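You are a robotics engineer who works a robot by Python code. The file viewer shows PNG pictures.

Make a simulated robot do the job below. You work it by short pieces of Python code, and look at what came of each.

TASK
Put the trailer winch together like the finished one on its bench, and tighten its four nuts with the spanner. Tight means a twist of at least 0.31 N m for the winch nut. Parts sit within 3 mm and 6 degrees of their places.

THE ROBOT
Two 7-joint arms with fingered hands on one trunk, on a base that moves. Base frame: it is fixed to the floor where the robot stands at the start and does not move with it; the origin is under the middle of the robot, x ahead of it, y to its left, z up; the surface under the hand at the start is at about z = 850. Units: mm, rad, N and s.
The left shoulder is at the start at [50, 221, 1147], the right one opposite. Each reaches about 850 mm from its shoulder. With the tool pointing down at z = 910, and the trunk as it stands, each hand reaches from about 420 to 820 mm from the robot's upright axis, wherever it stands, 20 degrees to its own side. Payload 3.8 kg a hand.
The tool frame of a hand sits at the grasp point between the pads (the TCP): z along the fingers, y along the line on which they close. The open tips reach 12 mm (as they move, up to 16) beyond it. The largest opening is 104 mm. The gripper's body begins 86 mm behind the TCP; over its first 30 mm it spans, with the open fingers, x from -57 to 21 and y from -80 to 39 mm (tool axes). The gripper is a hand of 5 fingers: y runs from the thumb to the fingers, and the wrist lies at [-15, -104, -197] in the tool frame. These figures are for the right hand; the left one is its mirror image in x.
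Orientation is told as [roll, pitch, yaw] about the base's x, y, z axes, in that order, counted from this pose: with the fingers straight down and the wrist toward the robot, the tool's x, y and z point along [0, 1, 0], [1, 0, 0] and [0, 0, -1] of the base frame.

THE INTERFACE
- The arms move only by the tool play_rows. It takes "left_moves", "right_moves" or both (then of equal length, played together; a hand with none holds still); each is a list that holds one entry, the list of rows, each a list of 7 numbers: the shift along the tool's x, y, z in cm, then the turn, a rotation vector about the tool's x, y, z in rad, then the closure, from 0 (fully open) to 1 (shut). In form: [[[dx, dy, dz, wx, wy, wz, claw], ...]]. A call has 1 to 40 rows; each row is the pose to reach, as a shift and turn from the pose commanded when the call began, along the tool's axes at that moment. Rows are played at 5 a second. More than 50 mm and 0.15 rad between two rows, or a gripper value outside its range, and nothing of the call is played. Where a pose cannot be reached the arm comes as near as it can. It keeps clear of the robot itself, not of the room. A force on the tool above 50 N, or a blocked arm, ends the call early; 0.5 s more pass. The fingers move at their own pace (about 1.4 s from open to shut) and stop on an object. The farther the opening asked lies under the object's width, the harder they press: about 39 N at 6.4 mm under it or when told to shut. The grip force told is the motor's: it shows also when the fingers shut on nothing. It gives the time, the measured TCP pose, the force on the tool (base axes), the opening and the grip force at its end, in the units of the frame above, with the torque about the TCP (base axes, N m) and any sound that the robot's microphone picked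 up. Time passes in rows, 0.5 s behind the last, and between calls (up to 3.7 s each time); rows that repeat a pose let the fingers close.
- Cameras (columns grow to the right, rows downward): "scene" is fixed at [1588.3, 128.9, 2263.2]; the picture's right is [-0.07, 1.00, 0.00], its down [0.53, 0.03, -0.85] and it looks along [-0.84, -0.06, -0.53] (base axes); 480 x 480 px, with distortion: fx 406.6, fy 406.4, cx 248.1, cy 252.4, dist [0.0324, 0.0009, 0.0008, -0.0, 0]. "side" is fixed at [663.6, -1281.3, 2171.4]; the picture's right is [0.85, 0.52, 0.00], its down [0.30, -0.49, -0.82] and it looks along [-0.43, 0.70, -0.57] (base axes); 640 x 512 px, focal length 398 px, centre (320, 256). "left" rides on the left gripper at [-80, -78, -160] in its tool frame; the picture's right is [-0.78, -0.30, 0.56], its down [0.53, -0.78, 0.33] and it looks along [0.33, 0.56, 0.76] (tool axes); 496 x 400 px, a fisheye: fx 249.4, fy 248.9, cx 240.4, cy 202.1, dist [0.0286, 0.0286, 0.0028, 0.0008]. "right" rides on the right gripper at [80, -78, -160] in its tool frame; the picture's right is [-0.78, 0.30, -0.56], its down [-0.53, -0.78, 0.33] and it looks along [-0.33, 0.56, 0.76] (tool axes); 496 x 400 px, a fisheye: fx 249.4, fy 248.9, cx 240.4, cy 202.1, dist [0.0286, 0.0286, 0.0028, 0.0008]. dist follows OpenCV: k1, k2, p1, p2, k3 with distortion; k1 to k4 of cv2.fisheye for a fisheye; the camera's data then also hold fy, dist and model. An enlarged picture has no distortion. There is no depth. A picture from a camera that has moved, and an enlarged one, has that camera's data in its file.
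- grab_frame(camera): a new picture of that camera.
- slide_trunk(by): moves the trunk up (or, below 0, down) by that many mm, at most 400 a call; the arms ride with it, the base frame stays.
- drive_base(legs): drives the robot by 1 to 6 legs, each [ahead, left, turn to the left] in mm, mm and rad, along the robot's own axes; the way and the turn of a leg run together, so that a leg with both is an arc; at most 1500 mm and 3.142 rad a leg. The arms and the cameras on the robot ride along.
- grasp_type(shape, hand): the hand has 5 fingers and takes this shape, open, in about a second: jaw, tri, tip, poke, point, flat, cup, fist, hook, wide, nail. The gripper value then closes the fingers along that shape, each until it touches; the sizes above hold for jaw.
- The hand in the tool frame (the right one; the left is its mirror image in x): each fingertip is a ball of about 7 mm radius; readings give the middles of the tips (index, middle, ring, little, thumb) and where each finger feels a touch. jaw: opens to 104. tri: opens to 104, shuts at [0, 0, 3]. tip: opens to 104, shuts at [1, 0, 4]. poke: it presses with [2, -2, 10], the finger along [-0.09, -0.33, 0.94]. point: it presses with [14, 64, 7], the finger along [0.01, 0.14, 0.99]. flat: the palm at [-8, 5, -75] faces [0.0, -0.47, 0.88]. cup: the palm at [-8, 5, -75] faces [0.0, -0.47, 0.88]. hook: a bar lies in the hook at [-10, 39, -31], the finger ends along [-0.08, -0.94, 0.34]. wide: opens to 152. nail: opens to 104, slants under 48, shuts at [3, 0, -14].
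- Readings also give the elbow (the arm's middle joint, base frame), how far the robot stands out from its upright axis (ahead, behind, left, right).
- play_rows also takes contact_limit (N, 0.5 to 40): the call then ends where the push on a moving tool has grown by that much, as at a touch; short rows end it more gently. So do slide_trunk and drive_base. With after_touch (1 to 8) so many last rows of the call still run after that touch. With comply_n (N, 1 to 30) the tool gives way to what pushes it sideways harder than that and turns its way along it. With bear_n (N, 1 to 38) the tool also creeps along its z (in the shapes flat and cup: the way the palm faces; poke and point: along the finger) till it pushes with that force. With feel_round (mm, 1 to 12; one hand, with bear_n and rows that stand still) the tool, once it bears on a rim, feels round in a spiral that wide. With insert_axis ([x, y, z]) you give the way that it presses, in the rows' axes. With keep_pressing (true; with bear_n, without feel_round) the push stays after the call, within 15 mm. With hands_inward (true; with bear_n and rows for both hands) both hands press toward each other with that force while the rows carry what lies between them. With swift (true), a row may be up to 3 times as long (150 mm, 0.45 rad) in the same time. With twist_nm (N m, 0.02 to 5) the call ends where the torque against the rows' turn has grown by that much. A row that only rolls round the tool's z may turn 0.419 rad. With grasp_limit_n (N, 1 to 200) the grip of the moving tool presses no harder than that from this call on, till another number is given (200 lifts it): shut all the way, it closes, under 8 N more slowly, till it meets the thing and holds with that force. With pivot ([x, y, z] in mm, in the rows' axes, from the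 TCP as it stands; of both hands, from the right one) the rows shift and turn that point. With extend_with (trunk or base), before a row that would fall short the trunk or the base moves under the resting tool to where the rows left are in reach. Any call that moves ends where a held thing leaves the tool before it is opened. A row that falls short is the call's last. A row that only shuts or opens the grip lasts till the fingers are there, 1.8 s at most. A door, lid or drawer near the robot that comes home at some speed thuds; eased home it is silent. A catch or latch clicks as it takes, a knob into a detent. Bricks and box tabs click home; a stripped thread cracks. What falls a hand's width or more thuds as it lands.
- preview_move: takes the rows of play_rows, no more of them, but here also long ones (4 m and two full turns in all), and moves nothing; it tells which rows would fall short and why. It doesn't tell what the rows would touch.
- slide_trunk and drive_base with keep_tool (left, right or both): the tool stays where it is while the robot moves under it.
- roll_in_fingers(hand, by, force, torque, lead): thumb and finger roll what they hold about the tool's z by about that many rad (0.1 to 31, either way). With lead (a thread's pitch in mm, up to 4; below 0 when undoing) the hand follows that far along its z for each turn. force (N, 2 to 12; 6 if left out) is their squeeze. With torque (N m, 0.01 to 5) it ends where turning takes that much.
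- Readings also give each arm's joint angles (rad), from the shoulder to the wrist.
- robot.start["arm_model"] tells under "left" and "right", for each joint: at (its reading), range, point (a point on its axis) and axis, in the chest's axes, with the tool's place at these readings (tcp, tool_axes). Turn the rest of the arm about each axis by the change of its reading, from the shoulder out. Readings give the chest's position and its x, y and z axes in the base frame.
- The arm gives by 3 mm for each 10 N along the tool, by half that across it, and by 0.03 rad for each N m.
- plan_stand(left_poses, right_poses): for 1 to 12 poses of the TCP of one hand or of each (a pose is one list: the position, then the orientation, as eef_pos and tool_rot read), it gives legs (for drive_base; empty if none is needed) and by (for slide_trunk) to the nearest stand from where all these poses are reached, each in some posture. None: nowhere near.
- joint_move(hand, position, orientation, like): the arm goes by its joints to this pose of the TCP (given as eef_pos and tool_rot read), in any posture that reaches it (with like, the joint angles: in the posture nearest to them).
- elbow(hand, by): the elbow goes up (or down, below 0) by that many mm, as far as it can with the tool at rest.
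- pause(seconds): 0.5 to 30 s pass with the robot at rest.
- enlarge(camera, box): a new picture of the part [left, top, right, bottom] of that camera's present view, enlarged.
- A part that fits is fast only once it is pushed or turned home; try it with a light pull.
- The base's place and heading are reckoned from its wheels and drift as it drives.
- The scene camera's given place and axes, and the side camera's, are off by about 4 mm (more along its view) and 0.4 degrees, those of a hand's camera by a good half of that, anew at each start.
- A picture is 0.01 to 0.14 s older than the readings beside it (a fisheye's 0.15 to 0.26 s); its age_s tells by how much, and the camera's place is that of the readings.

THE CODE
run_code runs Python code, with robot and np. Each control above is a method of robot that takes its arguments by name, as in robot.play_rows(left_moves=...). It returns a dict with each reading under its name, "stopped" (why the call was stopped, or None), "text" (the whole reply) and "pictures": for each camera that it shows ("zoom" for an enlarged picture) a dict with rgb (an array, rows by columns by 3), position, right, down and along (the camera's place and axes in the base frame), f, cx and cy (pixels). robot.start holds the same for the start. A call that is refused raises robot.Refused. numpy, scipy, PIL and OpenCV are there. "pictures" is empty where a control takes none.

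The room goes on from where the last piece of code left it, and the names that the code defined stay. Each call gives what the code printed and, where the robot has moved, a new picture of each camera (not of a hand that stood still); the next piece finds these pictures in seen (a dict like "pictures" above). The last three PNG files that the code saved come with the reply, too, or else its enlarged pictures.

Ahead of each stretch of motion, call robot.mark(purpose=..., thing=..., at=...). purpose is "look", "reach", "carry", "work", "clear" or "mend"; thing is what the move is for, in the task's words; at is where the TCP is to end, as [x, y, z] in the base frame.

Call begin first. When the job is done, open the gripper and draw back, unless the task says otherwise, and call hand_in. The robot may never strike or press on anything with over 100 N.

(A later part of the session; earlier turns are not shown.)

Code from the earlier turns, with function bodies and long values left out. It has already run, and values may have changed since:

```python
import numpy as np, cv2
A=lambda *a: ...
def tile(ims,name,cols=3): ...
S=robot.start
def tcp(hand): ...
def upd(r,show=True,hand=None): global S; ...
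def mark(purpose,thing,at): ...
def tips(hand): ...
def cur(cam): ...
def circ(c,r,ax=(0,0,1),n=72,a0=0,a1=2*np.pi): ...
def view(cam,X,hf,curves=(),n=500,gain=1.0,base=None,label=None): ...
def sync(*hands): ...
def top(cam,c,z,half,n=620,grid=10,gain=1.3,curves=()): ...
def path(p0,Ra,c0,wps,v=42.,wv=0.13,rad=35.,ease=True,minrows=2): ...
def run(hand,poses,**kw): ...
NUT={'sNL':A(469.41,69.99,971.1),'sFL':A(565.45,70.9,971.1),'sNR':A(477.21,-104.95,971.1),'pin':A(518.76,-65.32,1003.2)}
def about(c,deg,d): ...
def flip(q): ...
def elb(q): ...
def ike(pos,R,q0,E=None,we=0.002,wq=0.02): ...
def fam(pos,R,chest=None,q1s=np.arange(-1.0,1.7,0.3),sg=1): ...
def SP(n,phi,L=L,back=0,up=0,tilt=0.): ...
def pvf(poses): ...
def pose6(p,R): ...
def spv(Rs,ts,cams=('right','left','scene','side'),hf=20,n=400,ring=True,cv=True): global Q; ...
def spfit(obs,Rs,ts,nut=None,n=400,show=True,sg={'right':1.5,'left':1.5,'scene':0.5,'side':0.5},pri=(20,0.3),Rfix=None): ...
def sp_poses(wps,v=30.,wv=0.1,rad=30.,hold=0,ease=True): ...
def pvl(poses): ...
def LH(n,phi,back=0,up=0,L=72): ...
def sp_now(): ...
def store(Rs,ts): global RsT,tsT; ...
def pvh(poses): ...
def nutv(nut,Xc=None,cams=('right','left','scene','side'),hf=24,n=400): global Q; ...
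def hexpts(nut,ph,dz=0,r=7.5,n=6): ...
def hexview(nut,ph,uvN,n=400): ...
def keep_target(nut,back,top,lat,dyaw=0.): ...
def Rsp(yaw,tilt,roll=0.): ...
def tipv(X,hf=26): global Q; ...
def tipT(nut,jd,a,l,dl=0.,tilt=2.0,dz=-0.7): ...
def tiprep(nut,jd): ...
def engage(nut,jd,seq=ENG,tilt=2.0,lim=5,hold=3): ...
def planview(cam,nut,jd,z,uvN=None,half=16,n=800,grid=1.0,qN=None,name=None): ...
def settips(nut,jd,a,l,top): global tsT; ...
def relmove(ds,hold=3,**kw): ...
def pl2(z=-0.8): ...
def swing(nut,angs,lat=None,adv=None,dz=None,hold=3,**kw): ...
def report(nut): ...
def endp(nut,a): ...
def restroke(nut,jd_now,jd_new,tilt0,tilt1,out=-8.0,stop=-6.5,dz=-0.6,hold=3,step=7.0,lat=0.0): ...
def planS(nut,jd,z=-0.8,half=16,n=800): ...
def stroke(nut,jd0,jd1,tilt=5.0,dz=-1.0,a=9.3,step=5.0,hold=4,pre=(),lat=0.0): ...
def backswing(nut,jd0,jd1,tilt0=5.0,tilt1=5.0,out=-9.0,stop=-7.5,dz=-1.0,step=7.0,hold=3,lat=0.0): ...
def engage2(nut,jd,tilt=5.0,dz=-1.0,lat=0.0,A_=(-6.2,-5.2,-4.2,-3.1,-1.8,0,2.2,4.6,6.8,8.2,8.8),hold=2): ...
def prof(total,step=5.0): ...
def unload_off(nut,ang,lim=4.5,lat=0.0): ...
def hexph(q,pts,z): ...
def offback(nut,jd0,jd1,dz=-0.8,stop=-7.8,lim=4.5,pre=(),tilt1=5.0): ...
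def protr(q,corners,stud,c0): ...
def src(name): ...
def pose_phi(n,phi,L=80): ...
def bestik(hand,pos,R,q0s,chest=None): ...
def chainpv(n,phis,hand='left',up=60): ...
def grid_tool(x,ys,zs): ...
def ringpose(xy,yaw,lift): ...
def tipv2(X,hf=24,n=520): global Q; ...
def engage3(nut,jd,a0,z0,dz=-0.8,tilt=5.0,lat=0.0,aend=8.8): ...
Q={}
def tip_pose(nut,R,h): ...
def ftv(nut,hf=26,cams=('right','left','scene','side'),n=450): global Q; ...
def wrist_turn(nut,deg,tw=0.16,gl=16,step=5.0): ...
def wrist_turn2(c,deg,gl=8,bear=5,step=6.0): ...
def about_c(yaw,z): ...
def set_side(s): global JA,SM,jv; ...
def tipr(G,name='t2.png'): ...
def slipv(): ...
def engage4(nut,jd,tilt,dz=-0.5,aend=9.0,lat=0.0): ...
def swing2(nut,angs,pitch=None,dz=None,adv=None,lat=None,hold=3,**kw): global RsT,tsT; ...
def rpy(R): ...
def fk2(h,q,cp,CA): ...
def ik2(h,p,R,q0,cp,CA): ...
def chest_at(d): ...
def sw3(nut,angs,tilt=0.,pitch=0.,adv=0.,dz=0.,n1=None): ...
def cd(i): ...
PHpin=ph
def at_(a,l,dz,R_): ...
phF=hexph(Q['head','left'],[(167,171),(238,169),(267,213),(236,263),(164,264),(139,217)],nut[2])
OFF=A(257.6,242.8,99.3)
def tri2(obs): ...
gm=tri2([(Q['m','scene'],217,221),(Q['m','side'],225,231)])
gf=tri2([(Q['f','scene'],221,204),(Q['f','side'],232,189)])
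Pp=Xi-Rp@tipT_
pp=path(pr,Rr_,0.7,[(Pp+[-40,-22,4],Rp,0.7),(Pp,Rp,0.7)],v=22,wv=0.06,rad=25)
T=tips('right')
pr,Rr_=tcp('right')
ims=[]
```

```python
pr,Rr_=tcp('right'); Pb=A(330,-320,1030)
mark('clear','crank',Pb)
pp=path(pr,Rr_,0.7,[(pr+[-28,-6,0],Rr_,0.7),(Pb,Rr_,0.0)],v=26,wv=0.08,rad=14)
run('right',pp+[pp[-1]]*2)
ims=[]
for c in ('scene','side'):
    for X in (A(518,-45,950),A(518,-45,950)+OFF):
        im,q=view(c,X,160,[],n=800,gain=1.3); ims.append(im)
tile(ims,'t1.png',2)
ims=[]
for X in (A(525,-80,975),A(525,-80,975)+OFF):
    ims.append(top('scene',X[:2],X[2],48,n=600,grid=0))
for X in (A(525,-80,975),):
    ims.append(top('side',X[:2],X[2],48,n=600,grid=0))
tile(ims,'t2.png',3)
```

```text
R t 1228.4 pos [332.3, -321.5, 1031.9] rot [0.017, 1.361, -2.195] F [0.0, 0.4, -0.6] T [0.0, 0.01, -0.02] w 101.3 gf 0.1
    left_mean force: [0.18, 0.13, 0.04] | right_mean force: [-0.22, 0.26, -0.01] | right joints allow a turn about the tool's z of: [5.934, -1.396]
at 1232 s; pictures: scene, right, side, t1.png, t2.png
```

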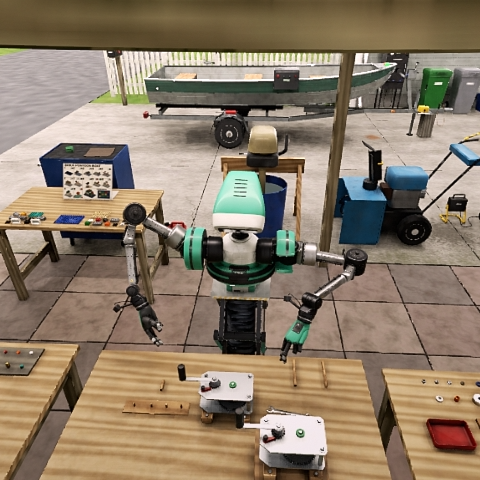

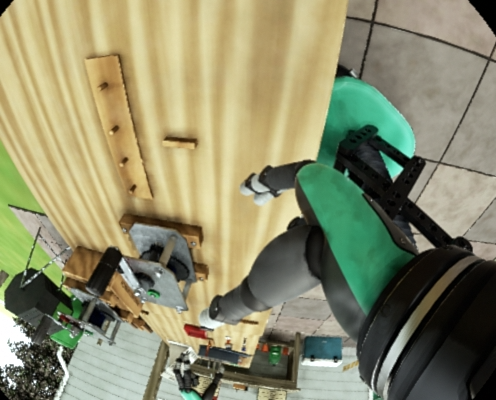

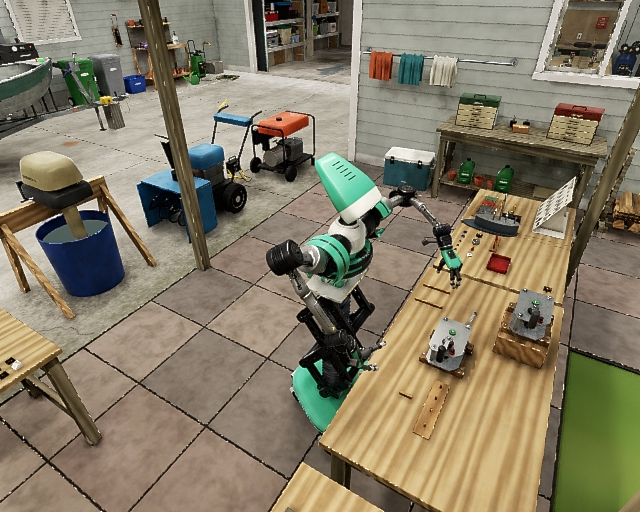

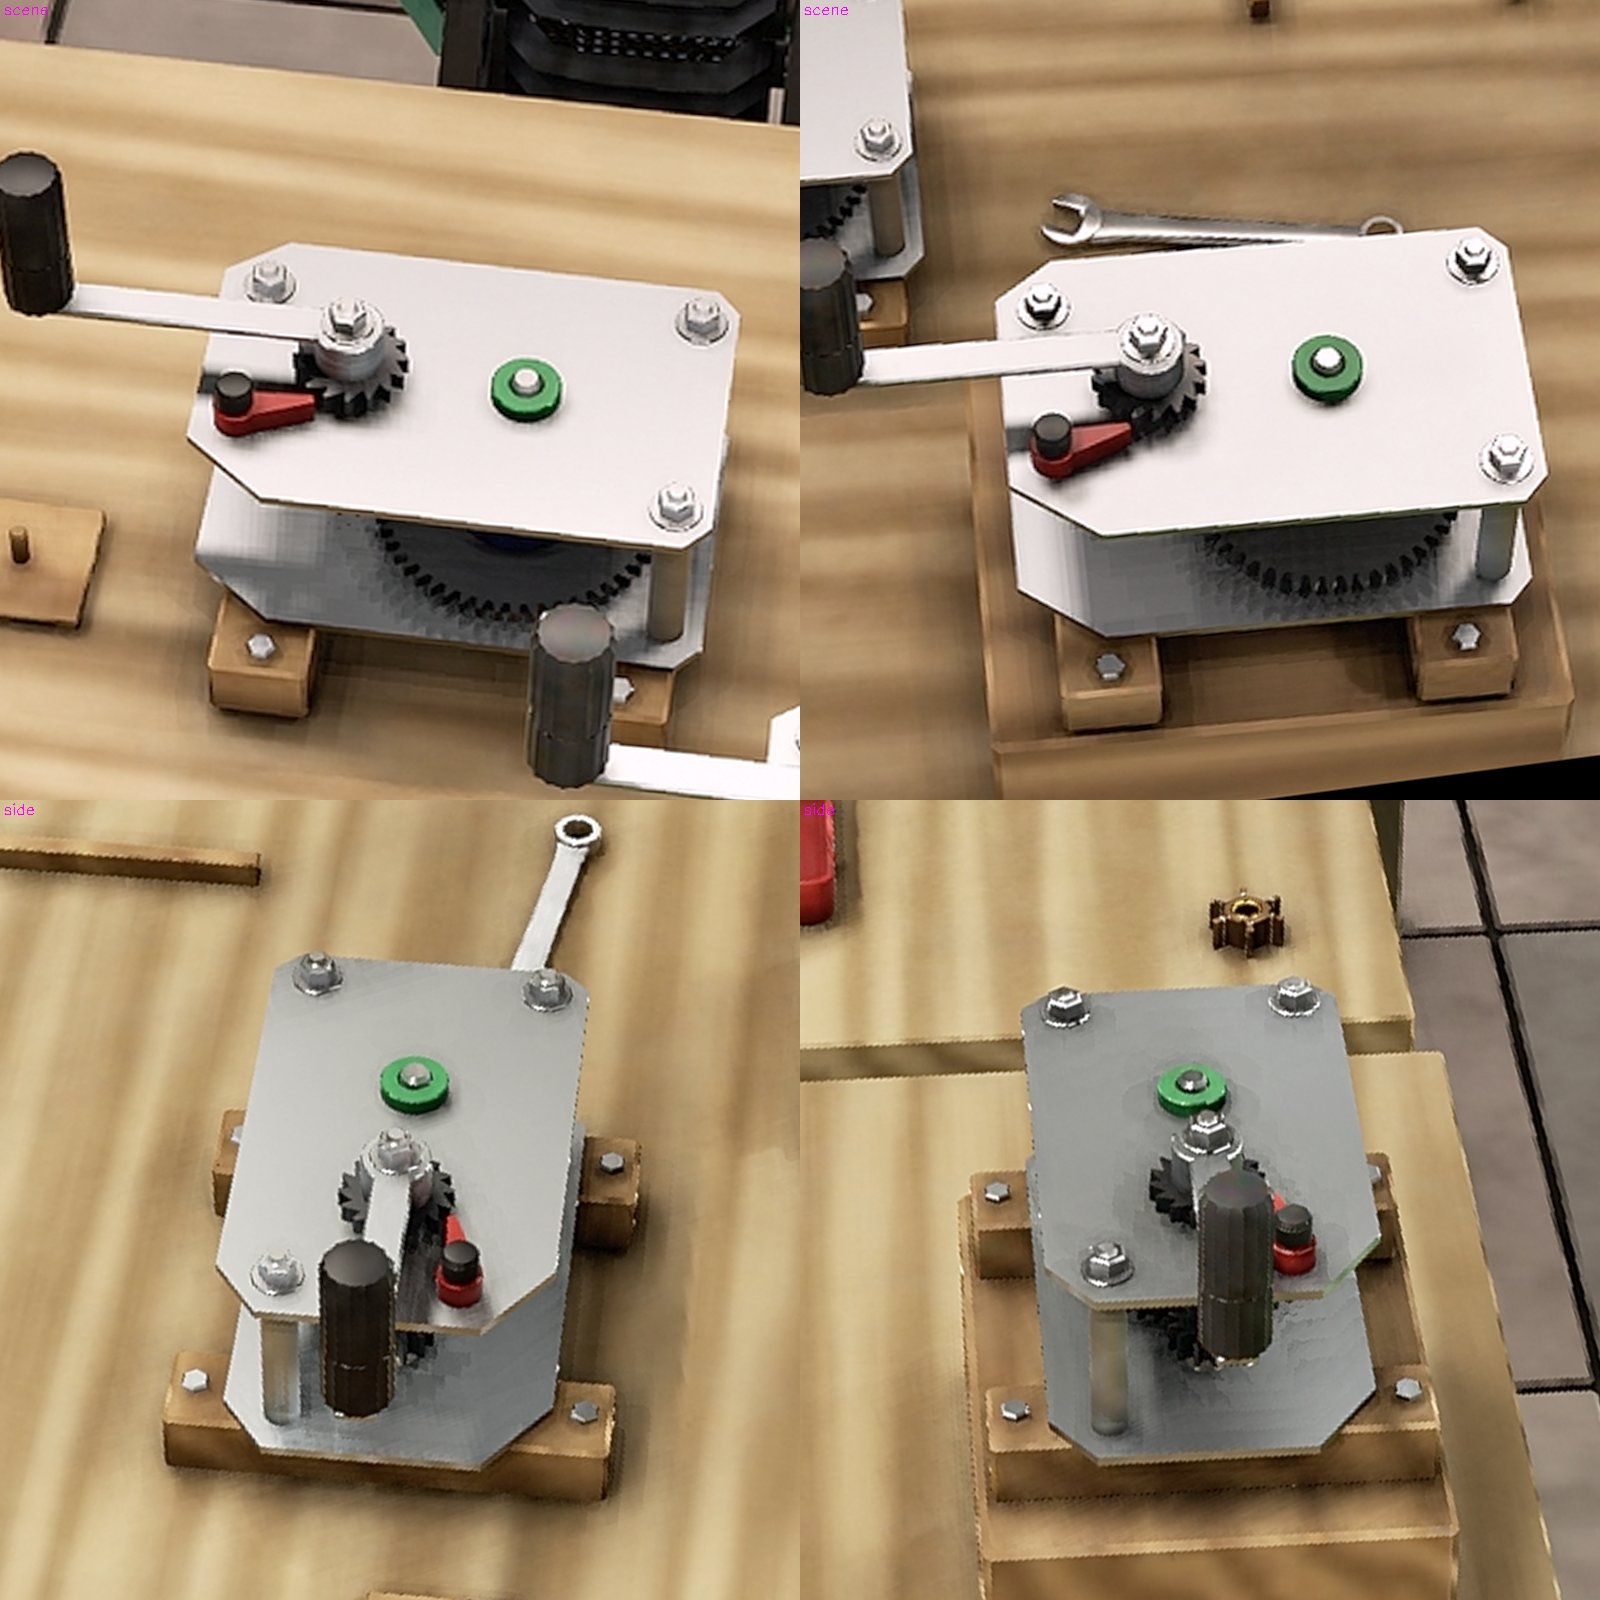

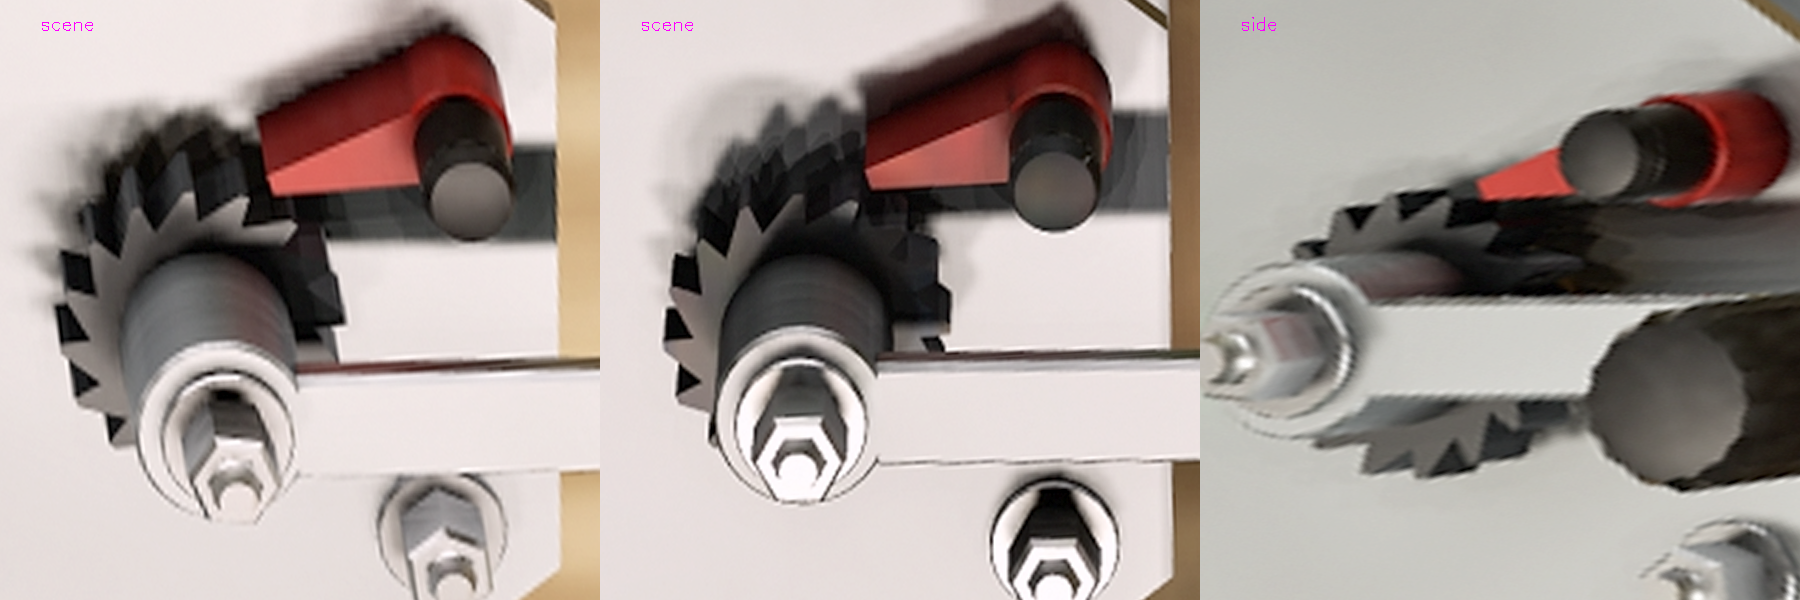

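```python
r=robot.pause(seconds=3); upd(r,False)
ims=[]
for c in ('scene','side'):
    im,q=view(c,A(520.5,-189.5,1059.6),20,[circ(A(520.5,-189.5,1059.6),11.5,n=24)],n=450,gain=1.6); ims.append(im); Q['m',c]=q
for k in ('sFL','pin'):
    im,q=view('scene',NUT[k]-[0,0,2],12,[],n=450,gain=1.0); ims.append(im); Q[k,'scene']=q
tile(ims,'t1.png',4)
ims=[top('left',(548,228),855,110,n=620),top('side',(548,228),855,110,n=620)]
tile(ims,'t2.png',2)
print(S['left_gripper_width'],S['right_gripper_width'],S['left_eef_pos'],S['right_eef_pos'])
```

```text
97.3 101.3 [408.5, 233.1, 1052.0] [332.3, -321.5, 1031.9]
at 1238 s; pictures: scene, side, t1.png, t2.png
```

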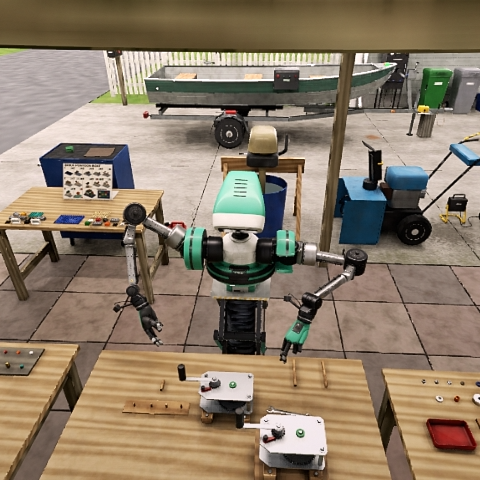

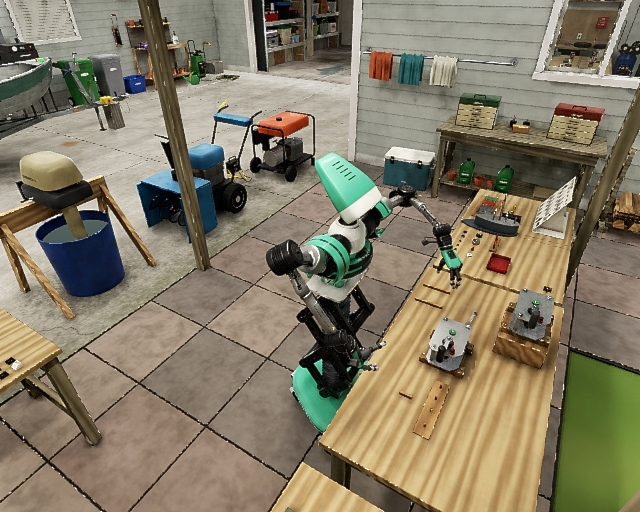

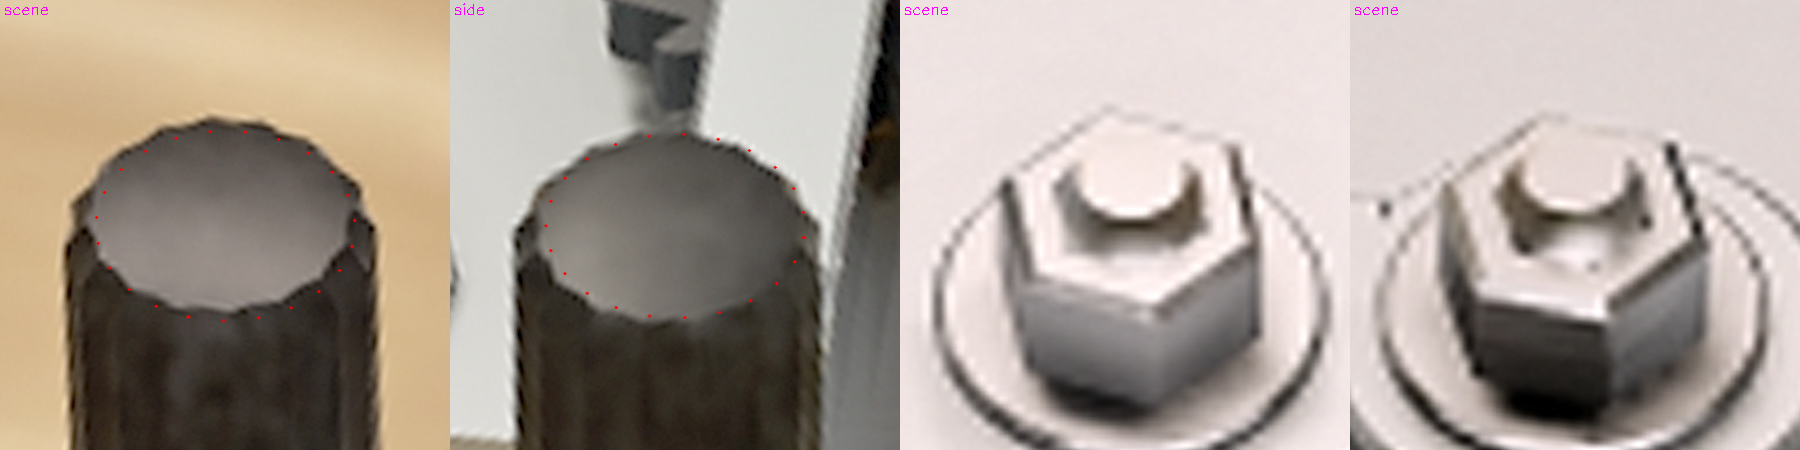

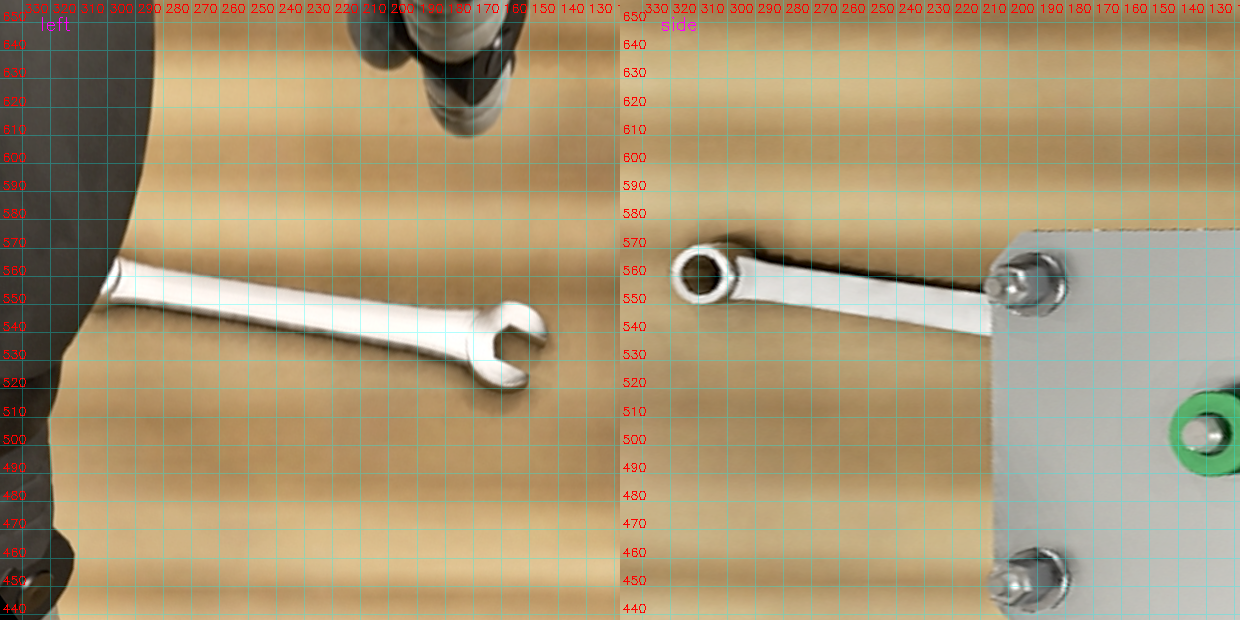

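```python
hexph(Q['sFL','scene'],[(208,110),(336,146),(358,250),(256,322),(124,289),(102,182)],NUT['sFL'][2]-0.7); print('at the end of its stroke',round(phF,1))
hexph(Q['pin','scene'],[(192,118),(322,143),(359,245),(260,324),(128,303),(94,190)],NUT['pin'][2]-0.7); print('at the end of its stroke',round(PHpin,1))
g2=tri2([(Q['m','scene'],221,216),(Q['m','side'],217,227)]); print(g2,gf-OFF,np.degrees(np.arctan2(*(g2-NUT['pin'])[1::-1])))
```

```text
centre [565.87  71.23] r 7.32 phase 13.8 res 0.19
at the end of its stroke 15.4
centre [519.53 -65.14] r 7.47 phase 25.6 res 0.36
at the end of its stroke 24.8
[ 519.84 -190.09 1059.88] [ 520.66 -189.26 1063.6 ] -89.50373050539892
at 1238 s; pictures: none, as the robot has not moved
```

Request:
hand_in()

```text
Handed in.
```

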